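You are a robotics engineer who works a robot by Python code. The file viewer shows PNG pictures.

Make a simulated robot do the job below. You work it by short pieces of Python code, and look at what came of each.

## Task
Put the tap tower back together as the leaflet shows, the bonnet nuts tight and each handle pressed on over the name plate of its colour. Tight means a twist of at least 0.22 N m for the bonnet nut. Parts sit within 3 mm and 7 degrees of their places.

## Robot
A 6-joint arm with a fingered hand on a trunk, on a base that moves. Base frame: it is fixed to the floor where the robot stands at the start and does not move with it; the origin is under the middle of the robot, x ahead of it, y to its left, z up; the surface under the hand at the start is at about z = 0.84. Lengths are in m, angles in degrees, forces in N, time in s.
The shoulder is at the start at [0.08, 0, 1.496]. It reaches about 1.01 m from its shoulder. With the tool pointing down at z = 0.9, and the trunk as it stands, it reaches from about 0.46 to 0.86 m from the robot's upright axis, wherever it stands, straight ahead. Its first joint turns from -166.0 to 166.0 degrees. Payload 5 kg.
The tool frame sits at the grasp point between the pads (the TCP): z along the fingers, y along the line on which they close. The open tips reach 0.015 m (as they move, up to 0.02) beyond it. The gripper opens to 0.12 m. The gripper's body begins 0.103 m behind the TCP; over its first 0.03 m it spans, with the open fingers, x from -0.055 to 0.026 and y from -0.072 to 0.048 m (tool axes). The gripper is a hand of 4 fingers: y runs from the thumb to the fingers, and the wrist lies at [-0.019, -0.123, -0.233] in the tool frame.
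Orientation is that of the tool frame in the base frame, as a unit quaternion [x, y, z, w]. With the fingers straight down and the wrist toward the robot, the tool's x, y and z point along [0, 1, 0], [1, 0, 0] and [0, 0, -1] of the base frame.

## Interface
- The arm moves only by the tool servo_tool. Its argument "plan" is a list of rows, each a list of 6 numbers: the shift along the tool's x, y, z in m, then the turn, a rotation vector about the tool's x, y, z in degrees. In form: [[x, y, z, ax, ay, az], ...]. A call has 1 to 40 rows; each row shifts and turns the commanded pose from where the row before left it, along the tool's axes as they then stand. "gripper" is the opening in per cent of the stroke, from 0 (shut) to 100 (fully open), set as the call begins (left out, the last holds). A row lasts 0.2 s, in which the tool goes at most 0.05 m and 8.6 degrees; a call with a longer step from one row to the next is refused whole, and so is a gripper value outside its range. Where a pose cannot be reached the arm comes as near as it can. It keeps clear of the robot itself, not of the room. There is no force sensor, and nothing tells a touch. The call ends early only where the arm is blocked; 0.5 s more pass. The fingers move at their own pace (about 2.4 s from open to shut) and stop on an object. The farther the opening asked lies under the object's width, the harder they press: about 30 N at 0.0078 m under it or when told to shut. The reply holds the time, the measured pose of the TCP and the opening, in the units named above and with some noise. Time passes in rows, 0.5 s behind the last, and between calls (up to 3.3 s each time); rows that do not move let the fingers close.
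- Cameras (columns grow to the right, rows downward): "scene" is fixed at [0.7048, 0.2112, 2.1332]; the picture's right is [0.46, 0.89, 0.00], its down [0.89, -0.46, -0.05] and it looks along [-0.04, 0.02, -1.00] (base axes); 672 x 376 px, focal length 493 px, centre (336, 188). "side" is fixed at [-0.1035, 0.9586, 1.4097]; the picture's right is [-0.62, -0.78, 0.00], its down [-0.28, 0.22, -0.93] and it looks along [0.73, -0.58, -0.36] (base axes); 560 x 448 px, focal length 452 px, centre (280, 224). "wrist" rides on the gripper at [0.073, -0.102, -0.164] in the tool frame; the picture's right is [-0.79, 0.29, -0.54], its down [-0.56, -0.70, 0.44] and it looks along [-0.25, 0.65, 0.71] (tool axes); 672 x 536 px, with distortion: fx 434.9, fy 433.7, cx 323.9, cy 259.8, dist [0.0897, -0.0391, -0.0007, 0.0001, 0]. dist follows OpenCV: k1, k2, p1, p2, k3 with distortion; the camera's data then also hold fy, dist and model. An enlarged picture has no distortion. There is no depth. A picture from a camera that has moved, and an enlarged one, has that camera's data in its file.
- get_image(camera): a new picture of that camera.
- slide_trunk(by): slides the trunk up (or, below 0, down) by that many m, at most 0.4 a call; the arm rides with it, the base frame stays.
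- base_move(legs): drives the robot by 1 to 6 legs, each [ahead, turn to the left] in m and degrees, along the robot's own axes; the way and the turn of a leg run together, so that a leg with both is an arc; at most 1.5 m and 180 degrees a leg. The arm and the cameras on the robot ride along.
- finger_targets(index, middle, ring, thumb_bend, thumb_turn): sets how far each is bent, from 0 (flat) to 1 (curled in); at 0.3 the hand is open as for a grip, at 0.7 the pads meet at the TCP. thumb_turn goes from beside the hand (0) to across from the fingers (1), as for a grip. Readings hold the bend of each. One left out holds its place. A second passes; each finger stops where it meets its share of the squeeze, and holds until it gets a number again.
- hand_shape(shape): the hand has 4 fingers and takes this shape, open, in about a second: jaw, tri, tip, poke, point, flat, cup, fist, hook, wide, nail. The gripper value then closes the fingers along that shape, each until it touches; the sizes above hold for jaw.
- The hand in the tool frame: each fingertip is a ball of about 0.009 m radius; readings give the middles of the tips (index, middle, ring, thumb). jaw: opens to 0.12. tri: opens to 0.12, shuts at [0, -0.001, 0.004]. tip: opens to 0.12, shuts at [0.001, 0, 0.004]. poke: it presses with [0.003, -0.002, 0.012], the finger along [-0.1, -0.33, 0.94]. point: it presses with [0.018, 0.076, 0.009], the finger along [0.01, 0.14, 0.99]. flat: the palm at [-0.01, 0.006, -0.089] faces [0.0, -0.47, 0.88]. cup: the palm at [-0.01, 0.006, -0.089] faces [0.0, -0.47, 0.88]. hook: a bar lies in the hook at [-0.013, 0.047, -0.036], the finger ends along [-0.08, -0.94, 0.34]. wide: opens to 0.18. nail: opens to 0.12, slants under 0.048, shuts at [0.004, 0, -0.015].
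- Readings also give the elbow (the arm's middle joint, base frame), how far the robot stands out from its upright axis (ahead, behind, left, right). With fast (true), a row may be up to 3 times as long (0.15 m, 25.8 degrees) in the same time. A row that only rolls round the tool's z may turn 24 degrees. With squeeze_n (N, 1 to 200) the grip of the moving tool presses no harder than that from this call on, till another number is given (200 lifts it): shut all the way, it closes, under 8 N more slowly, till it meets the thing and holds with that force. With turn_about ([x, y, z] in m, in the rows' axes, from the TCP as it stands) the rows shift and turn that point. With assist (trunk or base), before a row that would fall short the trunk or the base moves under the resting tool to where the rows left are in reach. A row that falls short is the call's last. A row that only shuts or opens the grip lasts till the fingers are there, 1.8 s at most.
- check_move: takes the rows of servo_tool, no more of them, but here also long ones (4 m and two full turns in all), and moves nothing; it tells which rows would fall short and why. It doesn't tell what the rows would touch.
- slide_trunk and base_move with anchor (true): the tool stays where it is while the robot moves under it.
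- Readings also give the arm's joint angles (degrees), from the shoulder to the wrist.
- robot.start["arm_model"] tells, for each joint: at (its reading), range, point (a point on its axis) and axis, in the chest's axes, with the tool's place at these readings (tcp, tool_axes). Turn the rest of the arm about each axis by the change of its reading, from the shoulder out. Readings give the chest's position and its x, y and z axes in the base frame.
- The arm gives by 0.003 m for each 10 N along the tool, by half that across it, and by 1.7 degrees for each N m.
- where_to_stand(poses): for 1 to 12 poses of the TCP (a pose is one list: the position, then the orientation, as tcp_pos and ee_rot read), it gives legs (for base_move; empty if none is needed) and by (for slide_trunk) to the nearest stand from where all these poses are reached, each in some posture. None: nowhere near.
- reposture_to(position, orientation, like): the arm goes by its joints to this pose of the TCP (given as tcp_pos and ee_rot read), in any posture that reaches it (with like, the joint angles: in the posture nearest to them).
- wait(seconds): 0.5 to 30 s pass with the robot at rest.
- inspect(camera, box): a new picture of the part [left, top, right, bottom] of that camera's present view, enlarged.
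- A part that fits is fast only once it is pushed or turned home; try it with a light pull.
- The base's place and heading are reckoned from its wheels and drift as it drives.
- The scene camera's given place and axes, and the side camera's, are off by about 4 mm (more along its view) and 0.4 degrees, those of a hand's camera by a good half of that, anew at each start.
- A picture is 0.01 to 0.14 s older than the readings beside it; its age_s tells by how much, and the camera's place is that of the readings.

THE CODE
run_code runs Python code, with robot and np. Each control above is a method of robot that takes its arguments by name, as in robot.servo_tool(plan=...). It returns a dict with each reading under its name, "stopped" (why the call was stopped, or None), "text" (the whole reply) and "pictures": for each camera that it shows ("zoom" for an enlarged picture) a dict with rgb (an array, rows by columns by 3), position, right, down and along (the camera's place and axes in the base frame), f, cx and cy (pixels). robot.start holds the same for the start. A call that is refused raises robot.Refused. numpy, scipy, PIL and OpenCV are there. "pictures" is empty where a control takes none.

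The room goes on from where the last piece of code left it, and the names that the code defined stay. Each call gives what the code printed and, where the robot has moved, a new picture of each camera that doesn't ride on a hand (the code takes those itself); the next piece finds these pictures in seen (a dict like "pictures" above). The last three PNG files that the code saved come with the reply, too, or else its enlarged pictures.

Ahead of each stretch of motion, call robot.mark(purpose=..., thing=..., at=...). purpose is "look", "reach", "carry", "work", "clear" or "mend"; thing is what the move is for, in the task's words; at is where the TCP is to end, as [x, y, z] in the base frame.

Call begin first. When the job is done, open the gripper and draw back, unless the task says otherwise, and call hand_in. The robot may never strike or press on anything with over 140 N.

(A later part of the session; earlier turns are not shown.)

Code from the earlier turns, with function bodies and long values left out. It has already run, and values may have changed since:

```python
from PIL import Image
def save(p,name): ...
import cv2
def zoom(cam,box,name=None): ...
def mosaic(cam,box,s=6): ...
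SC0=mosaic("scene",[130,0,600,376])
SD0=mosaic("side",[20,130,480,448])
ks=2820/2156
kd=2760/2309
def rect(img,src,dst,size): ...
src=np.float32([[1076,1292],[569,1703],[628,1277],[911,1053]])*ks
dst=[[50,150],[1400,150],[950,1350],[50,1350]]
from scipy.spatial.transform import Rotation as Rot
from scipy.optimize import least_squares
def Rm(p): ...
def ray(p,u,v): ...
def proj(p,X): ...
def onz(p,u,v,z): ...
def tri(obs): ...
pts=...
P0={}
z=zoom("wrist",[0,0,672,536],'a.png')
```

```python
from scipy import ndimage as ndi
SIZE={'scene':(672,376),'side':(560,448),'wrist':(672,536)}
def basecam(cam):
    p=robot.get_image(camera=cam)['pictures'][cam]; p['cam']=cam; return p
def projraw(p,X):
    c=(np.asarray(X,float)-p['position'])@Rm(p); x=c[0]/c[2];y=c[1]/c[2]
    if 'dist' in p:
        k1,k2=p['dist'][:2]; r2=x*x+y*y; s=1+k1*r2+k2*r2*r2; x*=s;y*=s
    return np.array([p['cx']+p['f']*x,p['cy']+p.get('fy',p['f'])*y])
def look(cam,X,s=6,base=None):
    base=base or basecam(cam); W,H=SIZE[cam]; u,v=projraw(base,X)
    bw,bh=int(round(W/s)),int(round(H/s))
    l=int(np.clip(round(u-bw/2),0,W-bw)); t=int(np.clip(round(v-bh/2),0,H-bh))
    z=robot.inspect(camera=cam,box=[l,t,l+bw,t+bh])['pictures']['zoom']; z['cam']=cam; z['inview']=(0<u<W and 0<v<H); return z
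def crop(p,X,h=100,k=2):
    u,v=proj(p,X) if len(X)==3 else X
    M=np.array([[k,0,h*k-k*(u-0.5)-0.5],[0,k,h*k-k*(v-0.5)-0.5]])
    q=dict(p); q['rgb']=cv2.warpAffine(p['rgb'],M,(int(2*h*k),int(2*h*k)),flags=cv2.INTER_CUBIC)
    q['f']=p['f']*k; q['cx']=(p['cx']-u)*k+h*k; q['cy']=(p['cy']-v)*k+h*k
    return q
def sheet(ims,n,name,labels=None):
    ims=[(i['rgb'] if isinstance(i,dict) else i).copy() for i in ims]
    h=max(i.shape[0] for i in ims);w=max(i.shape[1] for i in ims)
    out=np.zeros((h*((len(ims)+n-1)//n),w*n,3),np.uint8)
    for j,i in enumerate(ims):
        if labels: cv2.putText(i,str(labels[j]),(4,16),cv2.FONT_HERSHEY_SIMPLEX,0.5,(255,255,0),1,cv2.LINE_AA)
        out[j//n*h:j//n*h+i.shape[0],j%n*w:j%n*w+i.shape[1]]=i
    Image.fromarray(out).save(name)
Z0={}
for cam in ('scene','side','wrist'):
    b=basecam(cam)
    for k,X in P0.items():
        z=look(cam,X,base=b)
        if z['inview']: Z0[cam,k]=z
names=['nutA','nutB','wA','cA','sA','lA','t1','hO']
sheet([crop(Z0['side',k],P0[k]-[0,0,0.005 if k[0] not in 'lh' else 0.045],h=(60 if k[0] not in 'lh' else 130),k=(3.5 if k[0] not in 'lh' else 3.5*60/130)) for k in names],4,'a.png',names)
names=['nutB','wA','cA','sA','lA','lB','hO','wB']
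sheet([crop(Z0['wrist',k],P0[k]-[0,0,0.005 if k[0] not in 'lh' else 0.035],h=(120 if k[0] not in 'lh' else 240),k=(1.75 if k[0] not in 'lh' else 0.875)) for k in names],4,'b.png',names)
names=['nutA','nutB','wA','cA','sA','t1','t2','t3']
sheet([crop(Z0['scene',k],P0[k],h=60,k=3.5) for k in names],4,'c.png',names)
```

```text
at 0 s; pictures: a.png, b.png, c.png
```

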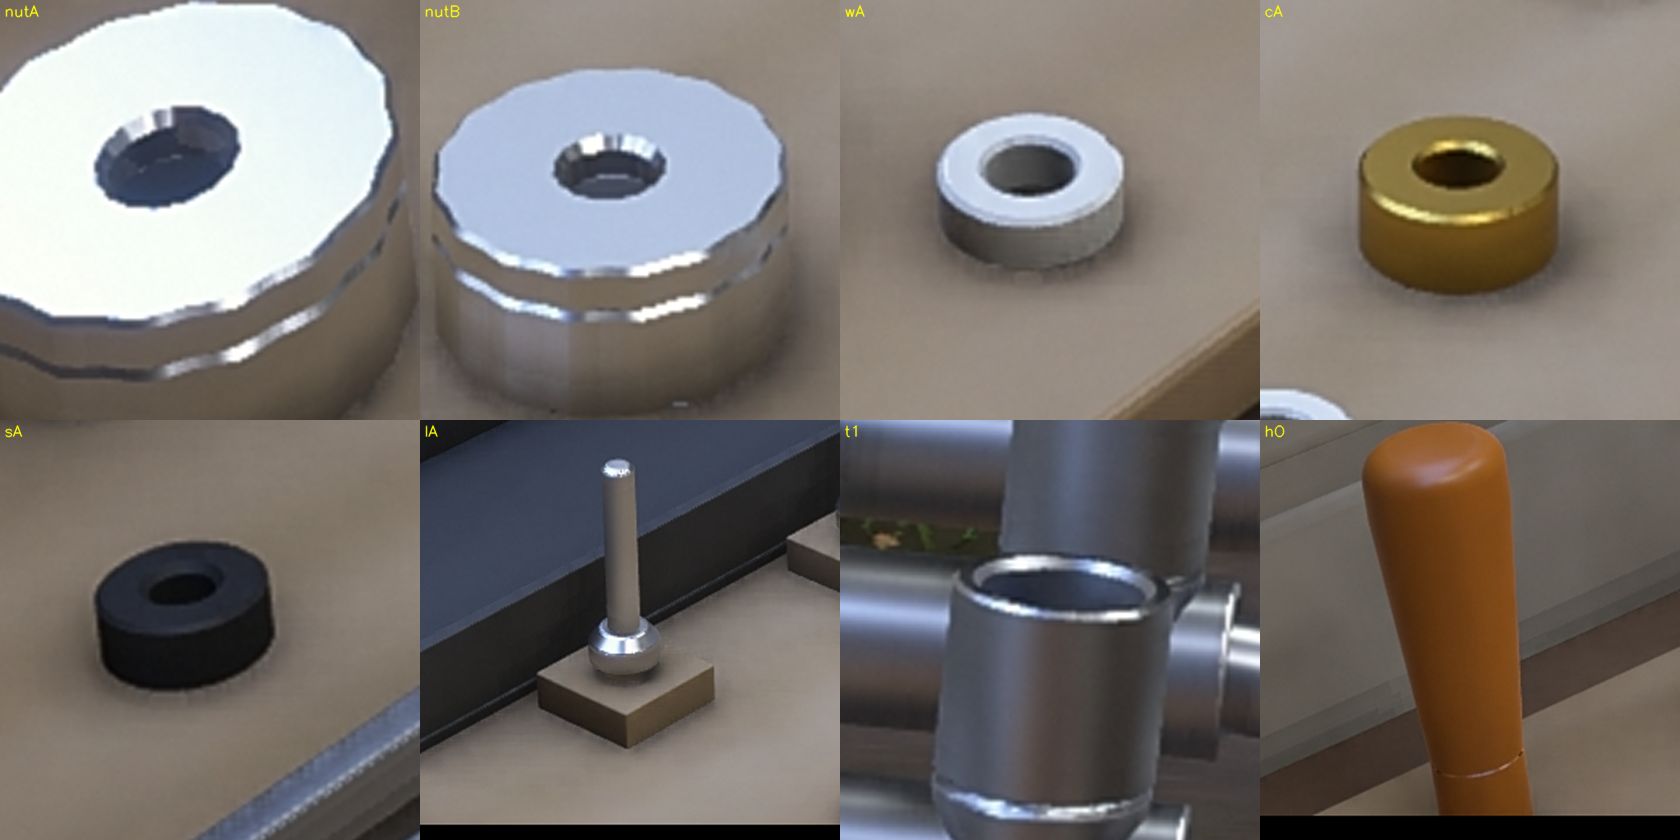

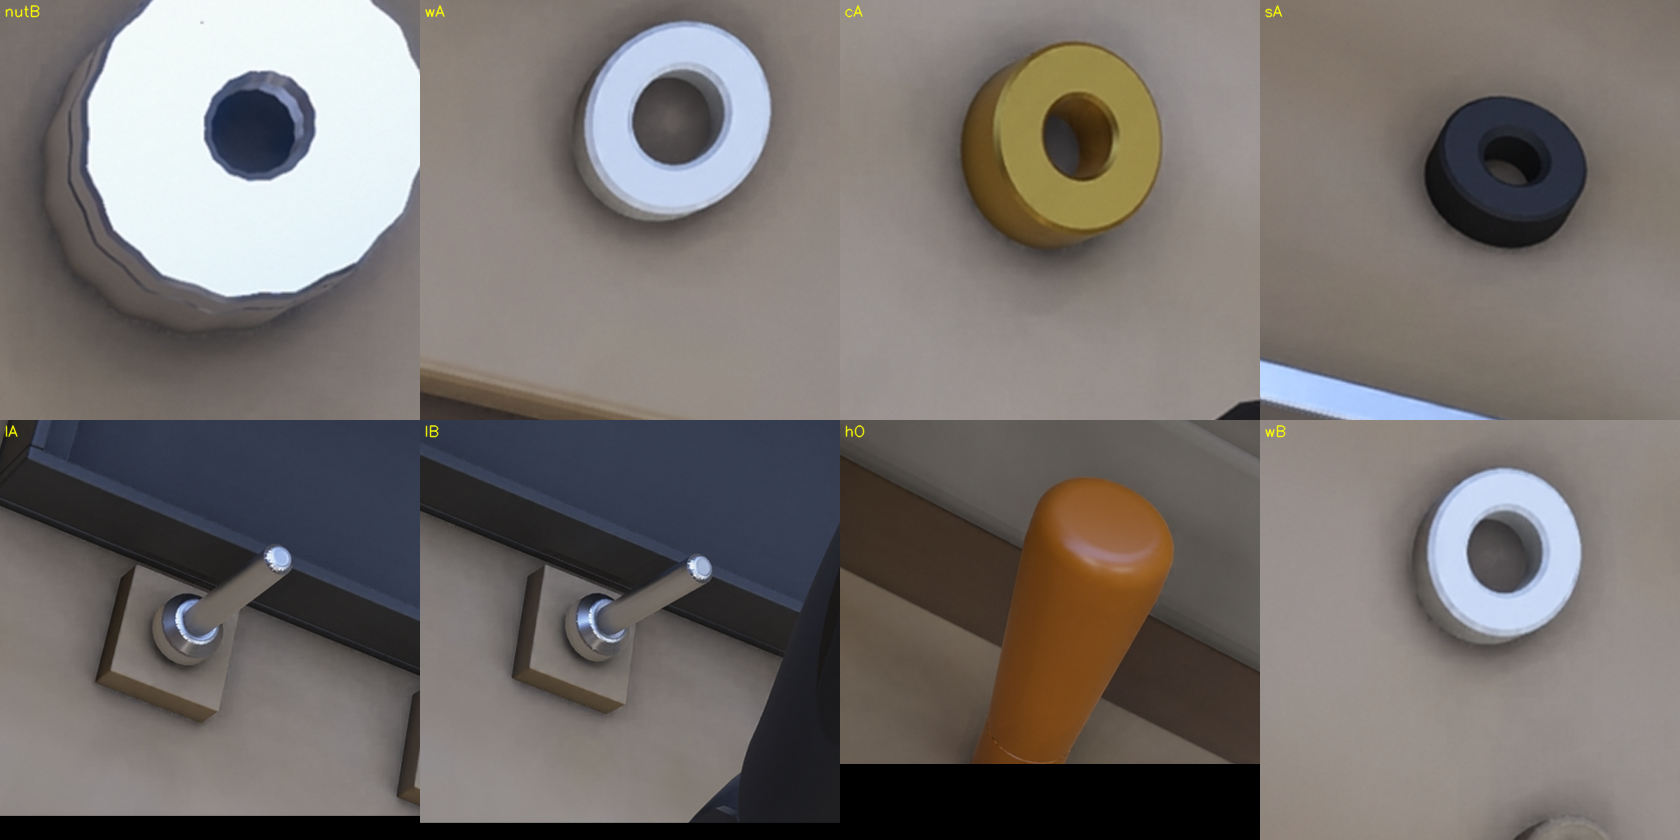

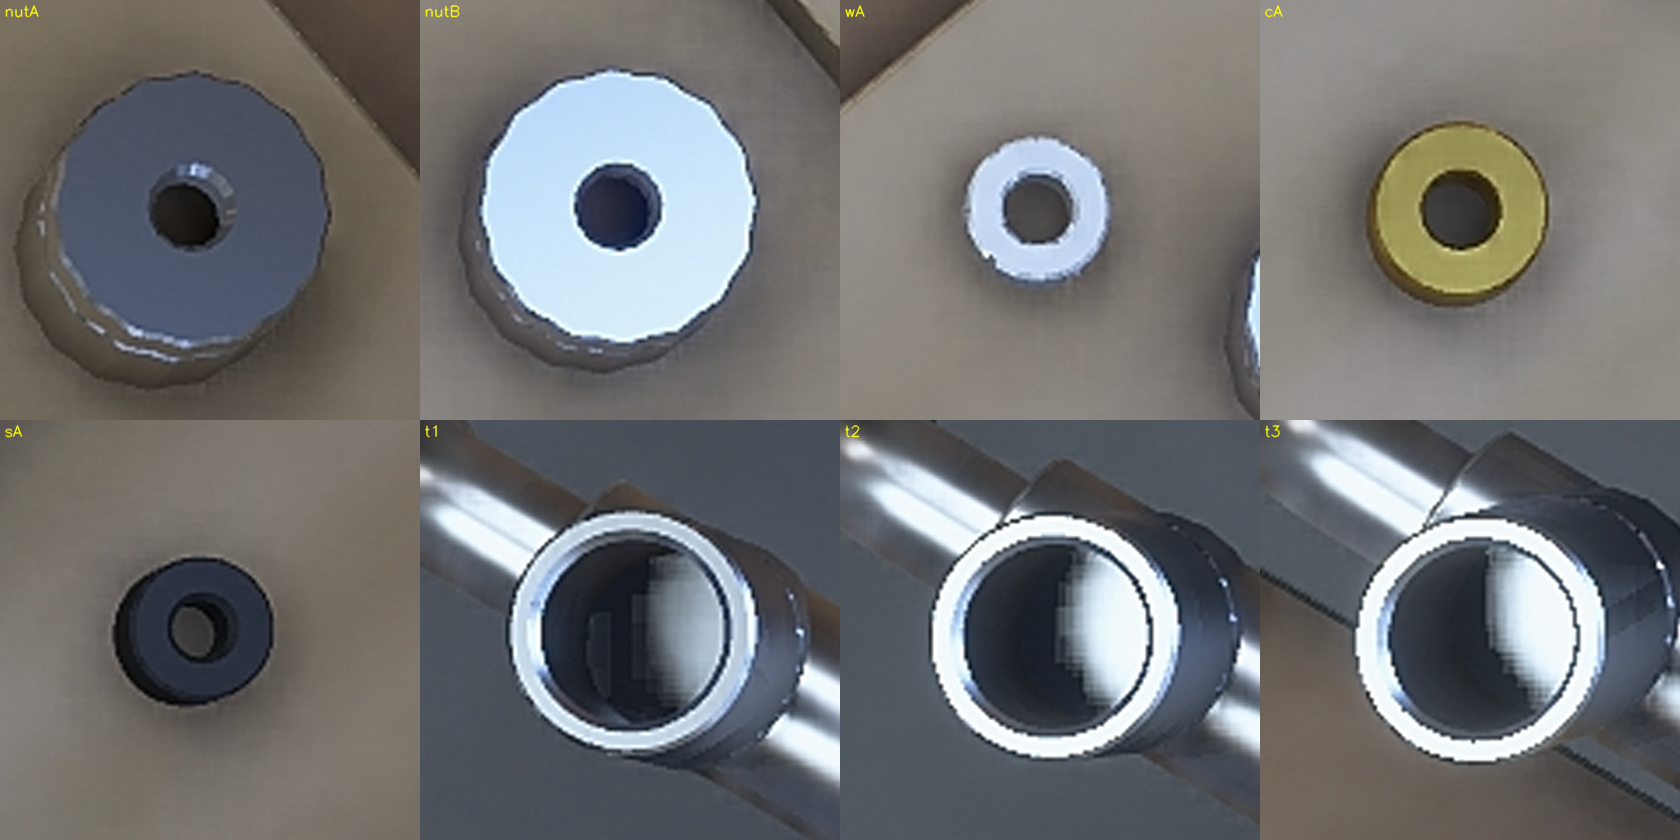

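```python
def ortho(p,X,half=0.025,res=0.0001,ax=None):
    n=int(round(2*half/res)); g=(np.arange(n)+0.5)*res-half
    ex,ey=(np.array([1.,0,0]),np.array([0,1.,0])) if ax is None else ax
    W=np.asarray(X)+g[None,:,None]*ex+g[::-1,None,None]*ey
    uv=proj(p,W).astype(np.float32)-0.5
    return cv2.remap(p['rgb'],uv[...,0],uv[...,1],cv2.INTER_CUBIC)
def fitring(p,X,radii,search=0.005,win=0.0005,ax=None,angs=None,res=0.0001,freeR=True,sig=1.5):
    X=np.asarray(X,float); half=max(radii)+search+0.002
    ex,ey=(np.array([1.,0,0]),np.array([0,1.,0])) if ax is None else ax
    im=ortho(p,X,half,res,ax); n=im.shape[0]
    F=ndi.gaussian_filter(np.sqrt(im.astype(float)),(sig,sig,0))
    gy,gx=np.gradient(F,axis=(0,1))
    th=np.linspace(0,2*np.pi,120,endpoint=False) if angs is None else np.radians(angs)
    c,s=np.cos(th),-np.sin(th)
    m=int(search/res); c0=n/2-0.5
    S=np.zeros((2*m+1,2*m+1))
    for r in radii:
        for ci,si in zip(c[::2],s[::2]):
            x=int(round(c0+r/res*ci));y=int(round(c0+r/res*si))
            a=gx[y-m:y+m+1,x-m:x+m+1];b=gy[y-m:y+m+1,x-m:x+m+1]
            gr=np.linalg.norm(a*ci+b*si,axis=2); gt=np.linalg.norm(-a*si+b*ci,axis=2)
            S+=np.sqrt(np.maximum(gr-gt,0))
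    S=ndi.gaussian_filter(S,1.0)
    iy,ix=np.unravel_index(S.argmax(),S.shape); cx=c0+ix-m;cy=c0+iy-m; R=[r/res for r in radii]
    for it in range(3):
        E=[]
        t=np.arange(-win/res,win/res+.01,0.25)
        for j,r in enumerate(R):
            xs=cx+(r+t)[None]*c[:,None];ys=cy+(r+t)[None]*s[:,None]
            G=np.sqrt(sum((ndi.map_coordinates(gx[...,k],[ys,xs],order=1)*c[:,None]+ndi.map_coordinates(gy[...,k],[ys,xs],order=1)*s[:,None])**2 for k in range(3)))
            i=G.argmax(1)
            for a in range(len(th)):
                if 0<i[a]<len(t)-1: E.append((j,xs[a,i[a]],ys[a,i[a]]))
        E=np.array(E); J=E[:,0].astype(int)
        R0=np.array(radii)/res
        f=lambda q:np.r_[np.hypot(E[:,1]-q[0],E[:,2]-q[1])-q[2:][J],(q[2:]-R0)*(0.05 if freeR else 30)]
        so=least_squares(f,[cx,cy]+list(R),loss='soft_l1',f_scale=0.7); cx,cy=so.x[:2];R=list(so.x[2:])
    Xn=X+ex*(cx-c0)*res-ey*(cy-c0)*res
    vis=im.copy()
    for r in R:
        for a in range(0,360,15): cv2.circle(vis,(int(round(cx+r*np.cos(np.radians(a)))),int(round(cy+r*np.sin(np.radians(a))))),1,(255,0,0),-1)
    cv2.circle(vis,(int(round(cx)),int(round(cy))),2,(255,0,0),-1)
    return dict(X=Xn,uv=proj(p,Xn),R=np.array(R)*res,rms=np.median(np.abs(so.fun))*res,vis=cv2.resize(vis,(200,200),interpolation=cv2.INTER_AREA))
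RAD={'n':[0.0053,0.0162],'w':[0.0045,0.0085],'c':[0.0047,0.0097],'s':[0.004,0.0086],'t':[0.0103,0.0123],'l':[0.0032]}
X,e=tri([(SC0,1247*ks,1166*ks),(SC0,1247*ks,1166*ks)]) if 0 else (None,None)
P0['wC']=onz(SC0,1247*ks,1166*ks,0.8665);P0['sC']=onz(SC0,1459*ks,994*ks,0.8692)
for cam in ('scene','wrist'):
    for k in ('wC','sC'): Z0[cam,k]=look(cam,P0[k])
F0={};ims=[];lab=[]
for cam in ('scene','side','wrist'):
    for k in P0:
        if k[0] in RAD and len(k)<=4 and not k.startswith('tr') and (cam,k) in Z0:
            if cam=='wrist' and k in('nutA','nutC','cB','cC','lC','t1','t2','t3','wC'): continue
            X=P0[k]
            if k in pts and cam!='wrist':
                a=pts[k][0 if cam=='scene' else 1]; kk=ks if cam=='scene' else kd
                X=onz(SC0 if cam=='scene' else SD0,a[0]*kk,a[1]*kk,X[2])
            f=fitring(Z0[cam,k],X,RAD[k[0]],search=0.007 if cam=='wrist' else 0.0015)
            F0[cam,k]=f; ims.append(f['vis']);lab.append(cam[:2]+' '+k); print(cam,k,f['X'],f['R']*1e3,round(f['rms']*1e3,2))
sheet(ims,9,'a.png',lab)
```

```text
scene nutA [0.4775 0.76   0.8773] [ 5.367 16.824] 0.11
scene nutB [0.5476 0.5244 0.8777] [ 5.3598 16.6816] 0.07
scene nutC [0.5464 0.3484 0.8782] [ 5.4274 16.6468] 0.07
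scene wA [0.5153 0.4947 0.8664] [4.4036 8.9225] 0.08
scene wB [0.5715 0.4429 0.8666] [4.4169 8.9685] 0.07
scene cA [0.5961 0.3989 0.8706] [ 4.9734 10.3832] 0.04
scene cB [0.6435 0.2825 0.8707] [ 4.9576 10.3988] 0.04
scene cC [0.6706 0.2308 0.8709] [ 4.9791 10.3899] 0.04
scene sA [0.7368 0.6323 0.8692] [4.2247 8.5746] 0.09
scene sB [0.7777 0.565  0.8693] [4.3198 8.5838] 0.11
scene lA [0.6913 0.4526 0.9274] [3.072] 0.05
scene lB [0.7103 0.3651 0.9272] [3.0628] 0.03
scene lC [0.7292 0.2775 0.9276] [3.0485] 0.05
scene t1 [0.5406 0.0388 1.0801] [10.3861 12.2265] 0.03
scene t2 [ 0.5919 -0.0408  1.0805] [10.3204 12.277 ] 0.05
scene t3 [ 0.6432 -0.1203  1.081 ] [10.2794 12.279 ] 0.05
scene wC [0.8789 0.3115 0.8665] [4.3769 8.9926] 0.05
scene sC [0.8481 0.4616 0.8692] [4.2671 8.6267] 0.11
side nutA [0.4809 0.7638 0.8773] [ 5.3691 16.7671] 0.07
side nutB [0.5498 0.527  0.8777] [ 5.432  16.7233] 0.08
side nutC [0.547  0.3507 0.8782] [ 5.5313 16.6601] 0.09
side wA [0.5167 0.4979 0.8664] [4.2768 9.1325] 0.08
side wB [0.5737 0.4448 0.8666] [4.9407 8.5317] 0.07
side cA [0.5983 0.4002 0.8706] [ 4.9734 10.3759] 0.1
side cB [0.6455 0.2825 0.8707] [ 4.9196 10.3506] 0.15
side cC [0.6723 0.2303 0.8709] [ 4.8921 10.3492] 0.12
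side sA [0.74   0.6341 0.8692] [4.1977 8.3893] 0.11
side sB [0.781  0.5662 0.8693] [4.2102 8.3855] 0.13
side lA [0.6928 0.4546 0.9274] [3.0057] 0.09
side lB [0.7122 0.3657 0.9272] [2.9797] 0.07
side lC [0.7286 0.2794 0.9276] [3.1098] 0.14
side t1 [0.5401 0.0378 1.0801] [10.1182 12.6753] 0.18
side t2 [ 0.5918 -0.0428  1.0805] [10.56   12.5089] 0.2
side t3 [ 0.6431 -0.1235  1.081 ] [10.3448 12.5299] 0.19
wrist nutB [0.556  0.5265 0.8777] [ 4.88   16.2108] 0.17
wrist wA [0.5231 0.4977 0.8664] [4.2947 8.8091] 0.09
wrist wB [0.5795 0.4455 0.8666] [4.3776 8.9016] 0.02
wrist cA [0.6036 0.4018 0.8706] [ 4.6308 10.2064] 0.18
wrist sA [0.7443 0.6317 0.8692] [4.0721 8.5306] 0.12
wrist sB [0.7788 0.5654 0.8693] [3.8247 8.6093] 0.07
wrist lA [0.6968 0.455  0.9274] [3.1472] 0.15
wrist lB [0.7153 0.3686 0.9272] [3.2957] 0.15
wrist sC [0.8527 0.4625 0.8692] [3.3826 8.9165] 0.08
at 0 s; pictures: a.png
```

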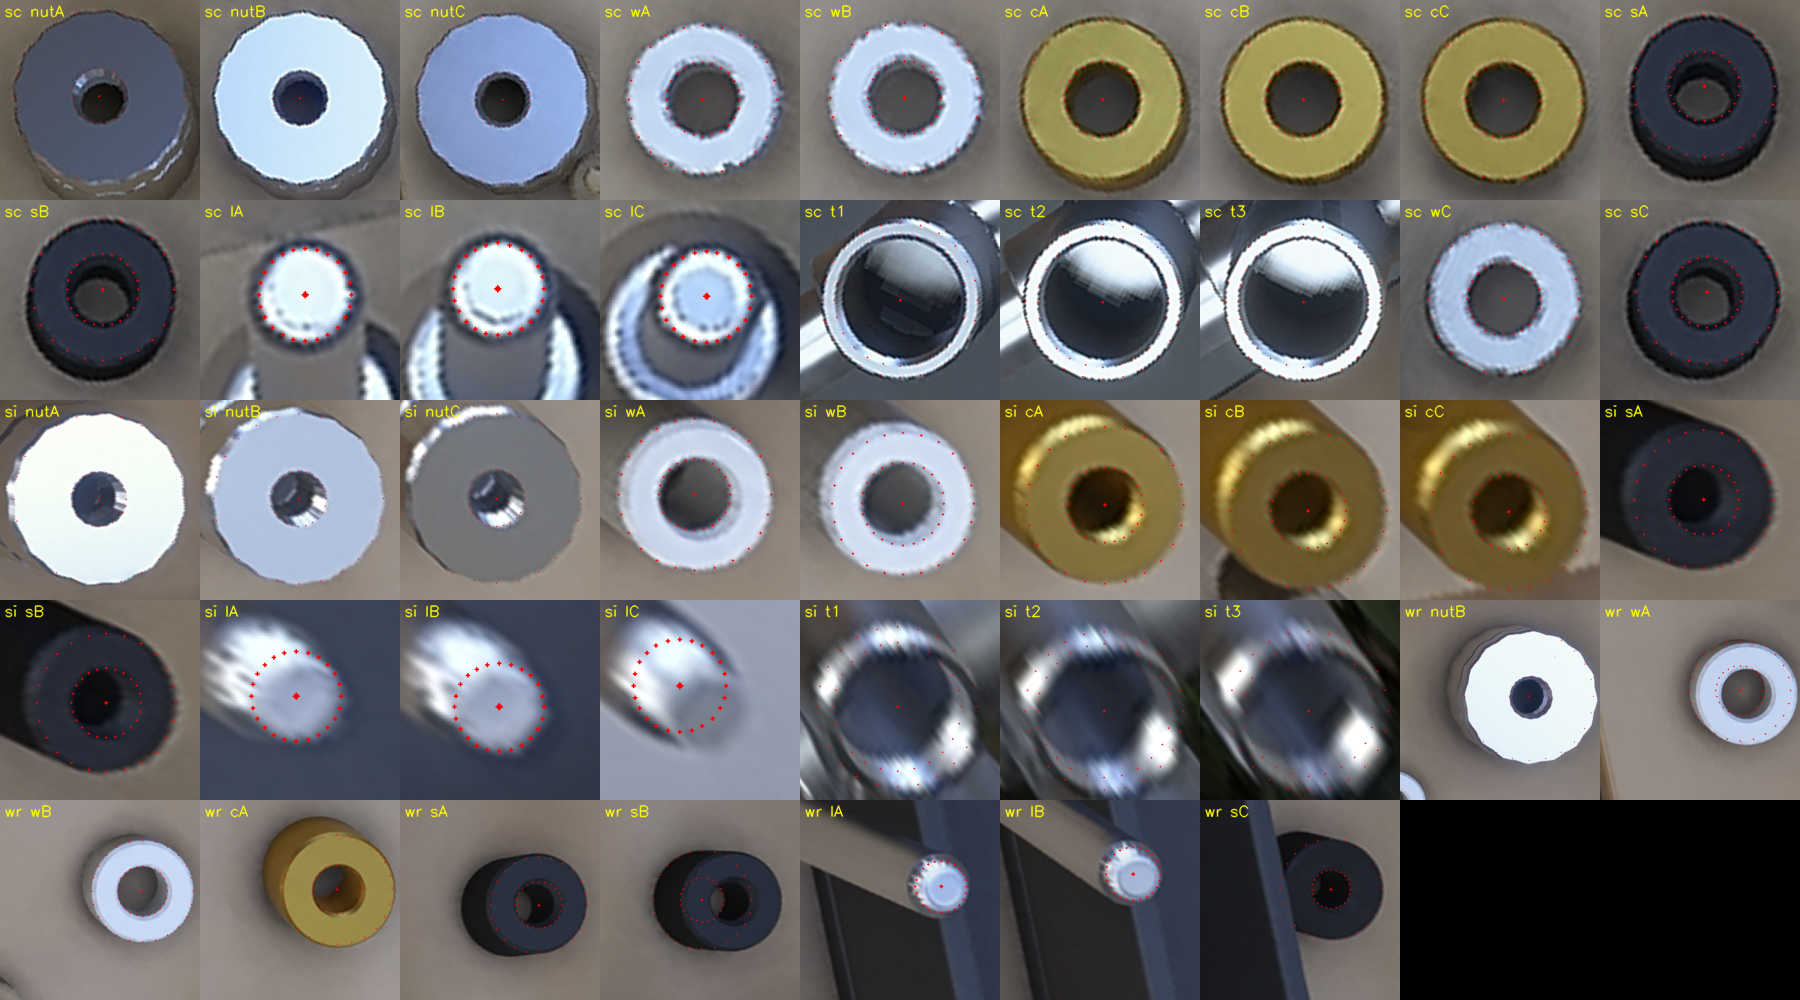

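```python
RAD={'n':[0.0054,0.0166],'w':[0.0044,0.0089],'c':[0.0049,0.0103],'s':[0.0042,0.0085],'t':[0.0103,0.0123],'l':[0.0031]}
for k in ['nutB','wA','wB','cA','sA','sB','lA','lB']:
    X=F0['scene',k]['X']+([0.008,0.002,0] if k[0]!='l' else [0.006,0.003,0])
    f=fitring(Z0['wrist',k],X,RAD[k[0]],search=0.002); F0['wrist',k]=f; print(k,f['X'],f['R']*1e3,round(f['rms']*1e3,2))
def meta(p): return {k:v for k,v in p.items() if k!='rgb'}
OBS=[]  # dict(cam,st,p,name,uv,sig)
def addobs(cam,st,p,name,uv,sig): OBS.append(dict(cam=cam,st=st,p=meta(p),name=name,uv=np.array(uv,float),sig=sig))
for (cam,k),f in F0.items():
    if cam=='wrist' and k=='sC': continue
    addobs(cam,0,Z0[cam,k],k,f['uv'],{'scene':0.4,'side':0.8,'wrist':1.2}[cam]*(2 if k[0]=='l' and cam!='scene' else 1))
# corners (hand-picked)
for k in ['bd1','bd2','bd3','pl1','pl2','pl3','tr1','tr2','tr3']:
    a,b=pts[k]; addobs('scene',0,SC0,k,np.array(a)*ks,2.0); addobs('side',0,SD0,k,np.array(b)*kd,2.0)
CAL={c:np.zeros(6) for c in('scene','side','wrist')}
BASEOFF={0:np.zeros(3)}; STBASE={0:0}
def corr(p,cam=None,cal=None):
    cam=cam or p['cam']; d=(cal or CAL)[cam]; R=Rm(p); q=dict(p)
    q['position']=np.array(p['position'])+R@d[:3]; R2=R@Rot.from_rotvec(d[3:]).as_matrix()
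    q['right'],q['down'],q['along']=R2.T; return q
def grp(k): return {'n':'n','w':'w','c':'c','s':'s','l':'l'}.get(k[0]) or ('t' if k in('t1','t2','t3') else k[:2] if k[:2] in('bd','pl','tr') else k)
L={k:P0[k].copy() for k in P0}
def bundle(verbose=True):
    names=sorted({o['name'] for o in OBS}); gs=sorted({grp(k) for k in names})
    x0=np.r_[CAL['scene'],CAL['side'],CAL['wrist'],np.ravel([L[k][:2] for k in names]),[np.mean([L[k][2] for k in names if grp(k)==g]) for g in gs]]
    def unpack(x):
        cal={'scene':x[:6],'side':x[6:12],'wrist':x[12:18]}; n=len(names)
        return cal,{k:np.r_[x[18+2*i:20+2*i],x[18+2*n+gs.index(grp(k))]] for i,k in enumerate(names)}
    pr=np.r_[[.003,.003,.005],[.005]*3,[.003,.003,.005],[.005]*3,[.002,.002,.003],[.003]*3]
    def f(x):
        cal,l=unpack(x)
        return np.r_[np.ravel([(proj(corr(o['p'],o['cam'],cal),l[o['name']])-o['uv'])/o['sig'] for o in OBS]),x[:18]/pr]
    so=least_squares(f,x0,loss='soft_l1',x_scale=0.001)
    cal,l=unpack(so.x); CAL.update({k:v.copy() for k,v in cal.items()}); L.update(l)
    cov=np.linalg.inv(so.jac.T@so.jac); sd=np.sqrt(np.diag(cov))
    if verbose:
        for i,c in enumerate(cal): print(c,cal[c][:3]*1e3,np.degrees(cal[c][3:]),'sd',sd[6*i:6*i+3]*1e3)
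        print('rms',np.sqrt(np.mean(so.fun**2)),'sd xy',sd[18:22]*1e3,'z',sd[-1]*1e3)
    return so
so=bundle()
for k in L: print(k,L[k])
print('table edge',[onz(corr(SC0,'scene'),u*ks,v*ks,0.845) for u,v in[(0,920),(1140,0),(2150,580),(1660,0),(1290,1390)]])
print('base',[onz(corr(SC0,'scene'),u*ks,v*ks,0.1) for u,v in[(688,290),(20,430),(100,590),(232,678),(610,130)]])
```

```text
nutB [0.5565 0.5262 0.8777] [ 5.39   16.4887] 0.05
wA [0.5242 0.4971 0.8664] [4.3857 8.909 ] 0.02
wB [0.5795 0.4455 0.8666] [4.3761 8.9018] 0.02
cA [0.604  0.4016 0.8706] [ 4.9813 10.3739] 0.07
sA [0.7444 0.6321 0.8692] [4.3441 8.4148] 0.06
sB [0.7846 0.5652 0.8693] [4.3279 8.41  ] 0.05
lA [0.6968 0.455  0.9274] [3.1448] 0.15
lB [0.7152 0.3685 0.9272] [3.2919] 0.17
scene [ 1.0122  2.7628 -0.3187] [-0.0561  0.0837  0.3013] sd [2.5012 3.9497 4.324 ]
side [-0.2131  0.0184  4.8698] [-0.153  -0.107   0.0315] sd [2.2309 2.4885 4.4011]
wrist [-0.5546  0.8466 -5.4829] [-0.0681 -0.0441 -0.0305] sd [1.8018 1.8553 3.6742]
rms 0.3684749512083826 sd xy [3.1581 2.5364 3.5036 3.1128] z 4.107481706925964
nutA [0.4845 0.7632 0.8738]
nutB [0.5535 0.5267 0.8738]
nutC [0.5513 0.3502 0.8738]
wA [0.5209 0.4971 0.8623]
wB [0.577  0.4448 0.8623]
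cA [0.6015 0.4005 0.867 ]
cB [0.6484 0.2834 0.867 ]
cC [0.6753 0.2314 0.867 ]
sA [0.7439 0.634  0.8653]
sB [0.7846 0.5663 0.8653]
lA [0.6972 0.4541 0.9226]
lB [0.7158 0.3661 0.9226]
lC [0.7343 0.2781 0.9226]
hG [0.7606 0.7946 0.9604]
hO [0.7795 0.7067 0.9606]
hB [0.7981 0.6186 0.9608]
t1 [0.5434 0.0393 1.0761]
t2 [ 0.5946 -0.0409  1.0761]
t3 [ 0.6456 -0.1212  1.0761]
bd1 [0.4338 0.7852 0.8559]
bd2 [0.5622 0.1811 0.8559]
bd3 [0.7935 0.8619 0.8559]
pl1 [0.4114 0.0249 0.849 ]
pl2 [0.6038 0.1481 0.849 ]
pl3 [ 0.5765 -0.2349  0.849 ]
tr1 [0.7068 0.5126 0.885 ]
tr2 [0.8132 0.5354 0.885 ]
tr3 [0.8684 0.2721 0.885 ]
gr1 [0.5313 0.7517 0.8818]
gr2 [0.6197 0.7933 0.8828]
gr3 [0.7286 0.5608 0.8697]
gr4 [0.6398 0.5187 0.8684]
wC [0.8848 0.3114 0.8623]
sC [0.8547 0.4621 0.8653]
table edge [array([ 0.4364, -0.253 ,  0.845 ]), array([0.2618, 0.5714, 0.845 ]), array([0.8293, 0.9291, 0.845 ]), array([0.4007, 0.8398, 0.845 ]), array([1.0093, 0.2756, 0.845 ])]
base [array([0.0531, 0.2892, 0.1   ]), array([-0.1112, -0.3081,  0.1   ]), array([ 0.0533, -0.3087,  0.1   ]), array([ 0.1798, -0.2384,  0.1   ]), array([-0.1116,  0.2934,  0.1   ])]
at 0 s; pictures: none, as the robot has not moved
```

```python
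AM=robot.start['arm_model']; JI=[0,1,3,4,5,6]
Q0=np.radians(AM['at']); PT=np.array(AM['point']); AX=np.array(AM['axis']); RNG=np.radians(np.array(AM['range']))[JI]
for i in JI: AX[i]/=np.linalg.norm(AX[i])
T0R=np.array(AM['tool_axes']).T; U,_,Vt=np.linalg.svd(T0R); T0R=U@Vt; T0p=np.array(AM['tcp'])
def rv(a,t):
    K=np.array([[0,-a[2],a[1]],[a[2],0,-a[0]],[-a[1],a[0],0]]); return np.eye(3)+np.sin(t)*K+(1-np.cos(t))*K@K
def fk(q):
    R=np.eye(3);t=np.zeros(3);ps=[];axs=[]
    for j,i in enumerate(JI):
        ps.append(R@PT[i]+t);axs.append(R@AX[i])
        Ri=rv(AX[i],q[j]-Q0[i]); t=R@(PT[i]-Ri@PT[i])+t; R=R@Ri
    return R@T0p+t,R@T0R,np.array(ps),np.array(axs)
def Rz(d): return rv([0,0,1],np.radians(d))
RD=np.array([[0,1,0],[1,0,0],[0,0,-1.]]).T
def ori(yaw,tilt=0,roll=0):
    # yaw: heading of tool y; tilt>0: fingers point forward (away from wrist)
    return Rz(yaw)@rv([0,1,0],np.radians(-tilt))@rv([1,0,0],np.radians(roll))@RD
def ik(p,R,q,base,it=60):
    # base=(x,y,heading,chestz)
    Rb=Rz(base[2]); p=Rb.T@(np.array(p)-[base[0],base[1],base[3]]); R=Rb.T@R; q=np.array(q,float)
    for _ in range(it):
        a,B,ps,axs=fk(q); e=np.r_[p-a,0.3*Rot.from_matrix(R@B.T).as_rotvec()]
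        if np.linalg.norm(e)<1e-4: break
        J=np.r_[np.cross(axs,a-ps).T,0.3*axs.T]
        dq=J.T@np.linalg.solve(J@J.T+1e-4*np.eye(6),e); dq*=min(1,0.4/np.abs(dq).max())
        q=np.clip(q+dq,RNG[:,0],RNG[:,1])
    a,B,ps,axs=fk(q); J=np.r_[np.cross(axs,a-ps).T,0.3*axs.T]
    return q,np.linalg.norm(e),(Rb@ps.T).T+[base[0],base[1],base[3]],np.linalg.svd(J)[1][-1]
qs=Q0[JI]
print(fk(qs)[0], np.degrees(qs))
def yawrange(p,base,tilt=0):
    y0=np.degrees(np.arctan2(p[1]-base[1],p[0]-base[0])); y0=round(y0/10)*10
    q0=np.radians([-(y0-base[2]),45,70,0,-80,0])
    q,e,ps,s=ik(p,ori(y0,tilt),q0,base,100)
    if e>1e-3: return None
    out=[]
    for sg in(-1,1):
        qq=q;y=y0
        while abs(y-y0)<200:
            q2,e,_,s2=ik(p,ori(y+sg*5,tilt),qq,base)
            if e>1e-3 or np.abs(q2-qq).max()>0.6: break
            qq=q2;y+=sg*5
        out.append(y)
    return out,np.degrees(q).round(),round(ps[2][2],2)
for base in [(0,0,0,1.495),(0,0,0,1.35),(0,0.3,12,1.495),(0,0.3,12,1.4),(0,0.3,12,1.3)]:
    print(base)
    for k in ['t1','t3','sA','sC','wC','hG','nutA','nutC','cC']:
        print('  ',k,yawrange(L[k],base))
```

```text
[ 0.5008  0.5096 -0.292 ] [ -58.71   42.95   91.94  -33.16 -110.01   40.12]
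(0, 0, 0, 1.495)
   t1 ([-55, 65], array([ -3.,   5., 130.,  -2., -99.,   2.]), np.float64(1.09))
   t3 ([-90, 70], array([ 15.,  19., 110.,   3., -93.,  -4.]), np.float64(1.12))
   sA None
   sC None
   wC None
   hG None
   nutA None
   nutC ([-80, 135], array([-36.,  12.,  85.,  -4., -60.,   7.]), np.float64(1.1))
   cC ([-70, 95], array([-19.,  20.,  72.,   0., -55.,  -1.]), np.float64(1.13))
(0, 0, 0, 1.35)
   t1 None
   t3 ([-30, 20], array([  15.,   33.,  117.,    3., -114.,   -3.]), np.float64(1.03))
   sA None
   sC None
   wC None
   hG None
   nutA None
   nutC ([-55, 145], array([-36.,  16., 104.,  -4., -83.,   5.]), np.float64(0.97))
   cC ([-105, 130], array([-19.,  23.,  93.,   0., -78.,  -1.]), np.float64(0.99))
(0, 0.3, 12, 1.495)
   t1 ([-100, 45], array([ 46.,  15., 117.,   2., -95.,  -3.]), np.float64(1.11))
   t3 ([-135, 40], array([ 53.,  37.,  79.,   7., -80., -10.]), np.float64(1.19))
   sA ([-15, 50], array([-13.,  39.,  39.,  -4., -41.,   7.]), np.float64(1.21))
   sC None
   wC None
   hG None
   nutA ([-60, 140], array([-35.,  14.,  82.,  -5., -59.,   9.]), np.float64(1.11))
   nutC ([-110, 135], array([ 13.,  -3., 103.,   7., -64., -12.]), np.float64(1.09))
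   cC ([-115, 80], array([ 22.,  14.,  81.,  -0., -58.,   0.]), np.float64(1.11))
(0, 0.3, 12, 1.4)
   t1 ([-65, 10], array([  46.,   24.,  123.,    2., -110.,   -2.]), np.float64(1.04))
   t3 ([-145, 50], array([ 53.,  43.,  85.,   7., -92.,  -9.]), np.float64(1.13))
   sA ([-45, 75], array([-13.,  36.,  61.,  -3., -60.,   5.]), np.float64(1.09))
   sC ([-30, 30], array([  3.,  48.,  38.,   1., -49.,  -1.]), np.float64(1.16))
   wC ([-25, 5], array([ 14.,  57.,  21.,   2., -40.,  -3.]), np.float64(1.21))
   hG ([5, 50], array([-22.,  59.,  33.,  -3., -55.,   5.]), np.float64(1.22))
   nutA ([-90, 170], array([-35.,  16.,  95.,  -5., -75.,   7.]), np.float64(1.02))
   nutC ([-80, 95], array([ 13.,  -1., 117.,   7., -80., -10.]), np.float64(0.99))
   cC ([-145, 110], array([ 22.,  16.,  95.,  -0., -73.,   0.]), np.float64(1.02))
(0, 0.3, 12, 1.3)
   t1 None
   t3 ([-110, 55], array([  53.,   52.,   87.,    7., -102.,   -7.]), np.float64(1.08))
   sA ([-60, 95], array([-13.,  39.,  74.,  -3., -75.,   5.]), np.float64(1.01))
   sC ([-50, 55], array([  3.,  48.,  56.,   1., -67.,  -1.]), np.float64(1.06))
   wC ([-50, 35], array([ 14.,  51.,  48.,   1., -63.,  -2.]), np.float64(1.08))
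   hG ([-15, 65], array([-22.,  60.,  47.,  -3., -70.,   4.]), np.float64(1.13))
   nutA ([-35, 145], array([-35.,  21., 105.,  -4., -90.,   6.]), np.float64(0.93))
   nutC ([-55, 70], array([ 13.,   6., 127.,   7., -97.,  -8.]), np.float64(0.9))
   cC ([-90, 90], array([ 22.,  21., 105.,  -0., -89.,   0.]), np.float64(0.93))
at 0 s; pictures: none, as the robot has not moved
```

```python
tu=np.array([-0.2072,0.9783]);tn=np.array([0.9783,0.2072])
def best_ik(p,R,base,n=12,seed=0):
    rng=np.random.default_rng(seed);out=[]
    y0=np.degrees(np.arctan2(p[1]-base[1],p[0]-base[0]))
    for i in range(n):
        q0=np.radians([-(y0-base[2]),35,80,0,-75,0])+(rng.normal(size=6)*[.3,.3,.3,1,.3,1] if i else 0)
        q,e,ps,s=ik(p,R,np.clip(q0,RNG[:,0],RNG[:,1]),base,80)
        if e<1e-3: return q,ps,s
    return None
for s_,d_,h_ in [(0.3,0.0,0),(0.3,0.03,0),(0.38,0.0,0),(0.38,0.03,0),(0.45,0.03,0),(0.38,0.03,25)]:
    b=s_*tu+d_*tn; print('stand',b,h_)
    for cz in (1.45,1.55):
        base=(b[0],b[1],h_,cz)
        print('  cz',cz,[(k,dz,(yawrange(L[k]+[0,0,dz],base) or [None])[0]) for k in('t1','t2','t3') for dz in (0,0.07,0.15)])
    for cz in (1.35,1.4,1.45):
        base=(b[0],b[1],h_,cz)
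        print('  cz',cz,[(k,(yawrange(L[k],base) or [None])[0]) for k in('sA','sB','sC','wC','hG','hO','hB','lC')])
    for cz in (1.3,1.45):
        r=best_ik([0.52,-0.065,0.875],ori(33,35),(b[0],b[1],h_,cz)); print('  tray',cz,r and (np.degrees(r[0]).round(),r[1][2].round(2)))
```

```text
stand [-0.0622  0.2935] 0
  cz 1.45 [('t1', 0, [-90, 50]), ('t1', 0.07, [-70, 25]), ('t1', 0.15, None), ('t2', 0, [-120, 80]), ('t2', 0.07, [-100, 60]), ('t2', 0.15, [-75, 35]), ('t3', 0, [-120, 35]), ('t3', 0.07, [-125, 40]), ('t3', 0.15, [-125, 40])]
  cz 1.55 [('t1', 0, [-115, 80]), ('t1', 0.07, [-100, 55]), ('t1', 0.15, [-75, 35]), ('t2', 0, [-145, 65]), ('t2', 0.07, [-130, 75]), ('t2', 0.15, [-105, 70]), ('t3', 0, [-105, 20]), ('t3', 0.07, [-115, 30]), ('t3', 0.15, [-125, 40])]
  cz 1.35 [('sA', [-20, 50]), ('sB', [-15, 40]), ('sC', None), ('wC', None), ('hG', None), ('hO', None), ('hB', [-10, 35]), ('lC', [-95, 75])]
  cz 1.4 [('sA', [-5, 35]), ('sB', None), ('sC', None), ('wC', None), ('hG', None), ('hO', None), ('hB', [5, 20]), ('lC', [-90, 70])]
  cz 1.45 [('sA', None), ('sB', None), ('sC', None), ('wC', None), ('hG', None), ('hO', None), ('hB', None), ('lC', [-80, 60])]
  tray 1.3 (array([ 58.,  33.,  67.,  72., -94., -81.]), array([0.15, 0.08, 0.98]))
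  tray 1.45 (array([  58.,   42.,   23.,   73.,  -83., -114.]), array([0.18, 0.04, 1.17]))
stand [-0.0328  0.2997] 0
  cz 1.45 [('t1', 0, [-90, 40]), ('t1', 0.07, [-60, 15]), ('t1', 0.15, None), ('t2', 0, [-115, 70]), ('t2', 0.07, [-95, 45]), ('t2', 0.15, [-65, 20]), ('t3', 0, [-130, 40]), ('t3', 0.07, [-135, 45]), ('t3', 0.15, [-125, 50])]
  cz 1.55 [('t1', 0, [-115, 65]), ('t1', 0.07, [-95, 50]), ('t1', 0.15, [-70, 25]), ('t2', 0, [-155, 75]), ('t2', 0.07, [-120, 90]), ('t2', 0.15, [-100, 50]), ('t3', 0, [-120, 30]), ('t3', 0.07, [-125, 40]), ('t3', 0.15, [-135, 45])]
  cz 1.35 [('sA', [-35, 70]), ('sB', [-35, 55]), ('sC', [-15, 20]), ('wC', None), ('hG', None), ('hO', [-10, 50]), ('hB', [-30, 60]), ('lC', [-110, 90])]
  cz 1.4 [('sA', [-25, 60]), ('sB', [-25, 45]), ('sC', None), ('wC', None), ('hG', None), ('hO', [0, 40]), ('hB', [-20, 50]), ('lC', [-105, 85])]
  cz 1.45 [('sA', [-10, 40]), ('sB', [0, 25]), ('sC', None), ('wC', None), ('hG', None), ('hO', None), ('hB', [-10, 40]), ('lC', [-95, 75])]
  tray 1.3 (array([ 61.,  31.,  70.,  73., -97., -81.]), array([0.17, 0.09, 0.97]))
  tray 1.45 (array([  61.,   38.,   32.,   72.,  -87., -111.]), array([0.18, 0.06, 1.15]))
stand [-0.0787  0.3718] 0
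  cz 1.45 [('t1', 0, [-110, 60]), ('t1', 0.07, [-90, 40]), ('t1', 0.15, [-55, 10]), ('t2', 0, [-135, 45]), ('t2', 0.07, [-140, 50]), ('t2', 0.15, [-110, 55]), ('t3', 0, [-95, 0]), ('t3', 0.07, [-100, 5]), ('t3', 0.15, [-100, 10])]
  cz 1.55 [('t1', 0, [-160, 80]), ('t1', 0.07, [-115, 95]), ('t1', 0.15, [-95, 45]), ('t2', 0, [-120, 35]), ('t2', 0.07, [-130, 45]), ('t2', 0.15, [-140, 50]), ('t3', 0, [-80, -15]), ('t3', 0.07, [-90, 0]), ('t3', 0.15, [-100, 5])]
  cz 1.35 [('sA', [-35, 55]), ('sB', [-25, 35]), ('sC', None), ('wC', None), ('hG', None), ('hO', [-5, 35]), ('hB', [-25, 40]), ('lC', [-95, 60])]
  cz 1.4 [('sA', [-20, 45]), ('sB', [-10, 20]), ('sC', None), ('wC', None), ('hG', None), ('hO', None), ('hB', [-15, 30]), ('lC', [-85, 55])]
  cz 1.45 [('sA', None), ('sB', None), ('sC', None), ('wC', None), ('hG', None), ('hO', None), ('hB', None), ('lC', [-75, 45])]
  tray 1.3 (array([ 60.,  49.,  36.,  72., -91., -96.]), array([0.17, 0.08, 1.06]))
  tray 1.45 None
stand [-0.0494  0.378 ] 0
  cz 1.45 [('t1', 0, [-105, 50]), ('t1', 0.07, [-85, 30]), ('t1', 0.15, None), ('t2', 0, [-145, 55]), ('t2', 0.07, [-125, 60]), ('t2', 0.15, [-100, 60]), ('t3', 0, [-105, 10]), ('t3', 0.07, [-110, 15]), ('t3', 0.15, [-115, 15])]
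  cz 1.55 [('t1', 0, [-135, 95]), ('t1', 0.07, [-115, 60]), ('t1', 0.15, [-95, 35]), ('t2', 0, [-135, 40]), ('t2', 0.07, [-140, 50]), ('t2', 0.15, [-130, 60]), ('t3', 0, [-90, -5]), ('t3', 0.07, [-105, 5]), ('t3', 0.15, [-110, 15])]
  cz 1.35 [('sA', [-50, 70]), ('sB', [-45, 55]), ('sC', [5, 10]), ('wC', None), ('hG', [-5, 50]), ('hO', [-30, 60]), ('hB', [-40, 60]), ('lC', [-105, 75])]
  cz 1.4 [('sA', [-40, 60]), ('sB', [-35, 45]), ('sC', None), ('wC', None), ('hG', [5, 35]), ('hO', [-20, 50]), ('hB', [-35, 50]), ('lC', [-100, 65])]
  cz 1.45 [('sA', [-25, 45]), ('sB', [-15, 25]), ('sC', None), ('wC', None), ('hG', None), ('hO', [-10, 35]), ('hB', [-25, 40]), ('lC', [-90, 55])]
  tray 1.3 (array([ 63.,  47.,  41.,  72., -95., -94.]), array([0.18, 0.09, 1.05]))
  tray 1.45 None
stand [-0.0639  0.4465] 0
  cz 1.45 [('t1', 0, [-125, 75]), ('t1', 0.07, [-110, 50]), ('t1', 0.15, [-85, 25]), ('t2', 0, [-125, 25]), ('t2', 0.07, [-130, 30]), ('t2', 0.15, [-130, 30]), ('t3', 0, [-75, -25]), ('t3', 0.07, [-85, -20]), ('t3', 0.15, [-85, -15])]
  cz 1.55 [('t1', 0, [-150, 60]), ('t1', 0.07, [-140, 70]), ('t1', 0.15, [-115, 60]), ('t2', 0, [-110, 15]), ('t2', 0.07, [-120, 25]), ('t2', 0.15, [-130, 30]), ('t3', 0, None), ('t3', 0.07, [-70, -35]), ('t3', 0.15, [-80, -20])]
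  cz 1.35 [('sA', [-55, 70]), ('sB', [-50, 50]), ('sC', None), ('wC', None), ('hG', [-25, 55]), ('hO', [-40, 60]), ('hB', [-50, 55]), ('lC', [-100, 55])]
  cz 1.4 [('sA', [-50, 60]), ('sB', [-40, 40]), ('sC', None), ('wC', None), ('hG', [-15, 50]), ('hO', [-30, 50]), ('hB', [-40, 50]), ('lC', [-95, 50])]
  cz 1.45 [('sA', [-35, 45]), ('sB', [-20, 20]), ('sC', None), ('wC', None), ('hG', [0, 35]), ('hO', [-20, 40]), ('hB', [-30, 40]), ('lC', [-85, 40])]
  tray 1.3 None
  tray 1.45 None
stand [-0.0494  0.378 ] 25
  cz 1.45 [('t1', 0, [-115, 60]), ('t1', 0.07, [-95, 40]), ('t1', 0.15, [-65, 10]), ('t2', 0, [-135, 40]), ('t2', 0.07, [-140, 45]), ('t2', 0.15, [-120, 45]), ('t3', 0, [-95, -5]), ('t3', 0.07, [-100, 0]), ('t3', 0.15, [-100, 0])]
  cz 1.55 [('t1', 0, [-165, 75]), ('t1', 0.07, [-125, 90]), ('t1', 0.15, [-100, 45]), ('t2', 0, [-125, 30]), ('t2', 0.07, [-130, 35]), ('t2', 0.15, [-140, 45]), ('t3', 0, [-75, -25]), ('t3', 0.07, [-90, -10]), ('t3', 0.15, [-100, 0])]
  cz 1.35 [('sA', [-55, 70]), ('sB', [-50, 55]), ('sC', None), ('wC', None), ('hG', [-15, 55]), ('hO', [-35, 60]), ('hB', [-45, 60]), ('lC', [-105, 65])]
  cz 1.4 [('sA', [-45, 60]), ('sB', [-35, 40]), ('sC', None), ('wC', None), ('hG', [-5, 45]), ('hO', [-25, 50]), ('hB', [-40, 50]), ('lC', [-95, 55])]
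  cz 1.45 [('sA', [-30, 45]), ('sB', [-20, 25]), ('sC', None), ('wC', None), ('hG', None), ('hO', [-15, 40]), ('hB', [-30, 40]), ('lC', [-90, 50])]
  tray 1.3 None
  tray 1.45 None
at 0 s; pictures: none, as the robot has not moved
```

```python
def quat(R): return list(Rot.from_matrix(R).as_quat())
def pose(p,R): return [float(x) for x in list(p)+quat(R)]
for nm,ps in [('wC',[pose(L['wC'],ori(5))]),('hG',[pose(L['hG'],ori(35))]),('sB',[pose(L['sB'],ori(30))]),
   ('all',[pose(L['wC'],ori(0)),pose(L['sC'],ori(10)),pose(L['hG'],ori(30)),pose(L['t1'],ori(-25)),pose(L['t3'],ori(-30))]),
   ('far',[pose(L['wC'],ori(0)),pose(L['sC'],ori(10)),pose(L['hG'],ori(30))])]:
    r=robot.where_to_stand(poses=ps); print(nm,r['text'])
z=zoom('side',[330,230,560,448],'a.png')
z=zoom('scene',[110,0,330,170],'b.png')
```

```text
wC legs: [[0.0, -90.0], [-0.225, 0.0], [0.0, 90.0]]
by: -0.4
hG legs: [[0.0, -82.9], [-0.6047, 0.0], [0.0, 82.9]]
by: -0.3
sB legs: [[0.0, -90.0], [-0.3, 0.0], [0.0, 90.0]]
by: -0.4
all legs: None
by: None
far legs: None
by: None
at 0 s; pictures: scene, side, a.png, b.png
```

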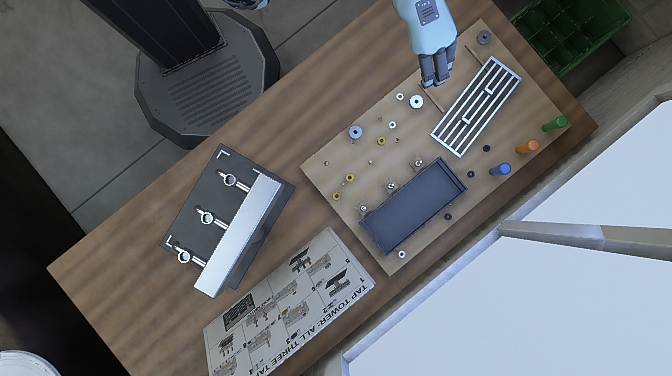

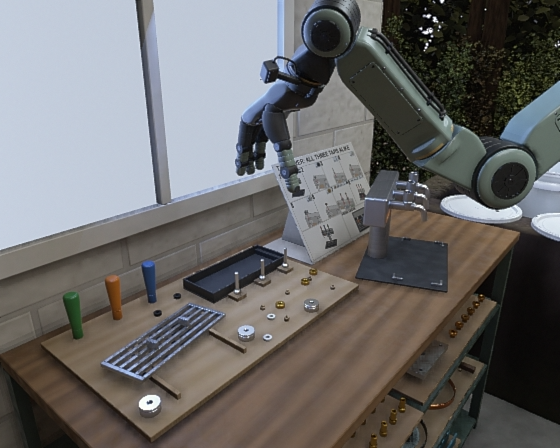

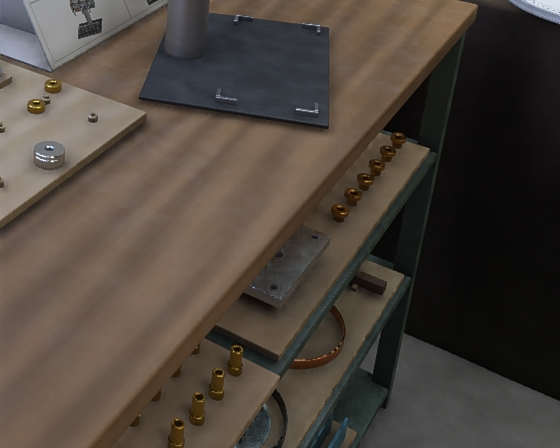

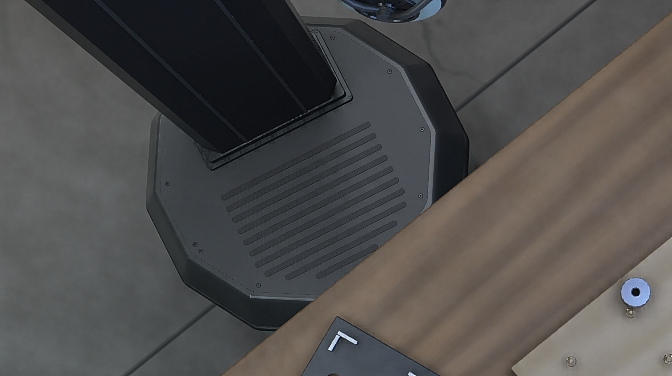

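```python
zs=corr(zoom('side',[330,230,560,448]),'side'); zc=corr(zoom('scene',[110,0,330,170]),'scene')
print('leg foot',onz(zs,388,408,0),onz(zs,388,408,0)@tn)
print('top corner',onz(zs,476,3,0.843),onz(zs,476,3,0.843)@tn, onz(zs,200,325,0.843)@tn)
for z_ in (0.5,0.55,0.6,0.65): print(z_,[round(onz(zs,u,v,z_)@tn,3) for u,v in[(432,150),(281,358),(279,378)]], onz(zs,432,150,z_))
for z_ in (0.03,0.1,0.2):
    print(z_,[onz(zc,u,v,z_)[:2].round(3).tolist() for u,v in[(357,18),(432,66),(469,140),(467,178),(270,329),(252,328),(184,286),(146,210),(150,125)]])
    print('  top',[onz(zc,u,v,z_)[:2].round(3).tolist() for u,v in[(404,70),(436,138),(430,205),(310,300),(252,296),(186,258),(154,192)]])
```

```text
Traceback (most recent call last):
  File "code13", line 3, in <module>
    print('leg foot',onz(zs,388,408,0),onz(zs,388,408,0)@tn)
                                       ~~~~~~~~~~~~~~~~~^~~
ValueError: matmul: Input operand 1 has a mismatch in its core dimension 0, with gufunc signature (n?,k),(k,m?)->(n?,m?) (size 2 is different from 3)
at 0 s; pictures: 195_zoom.png, 196_zoom.png
```

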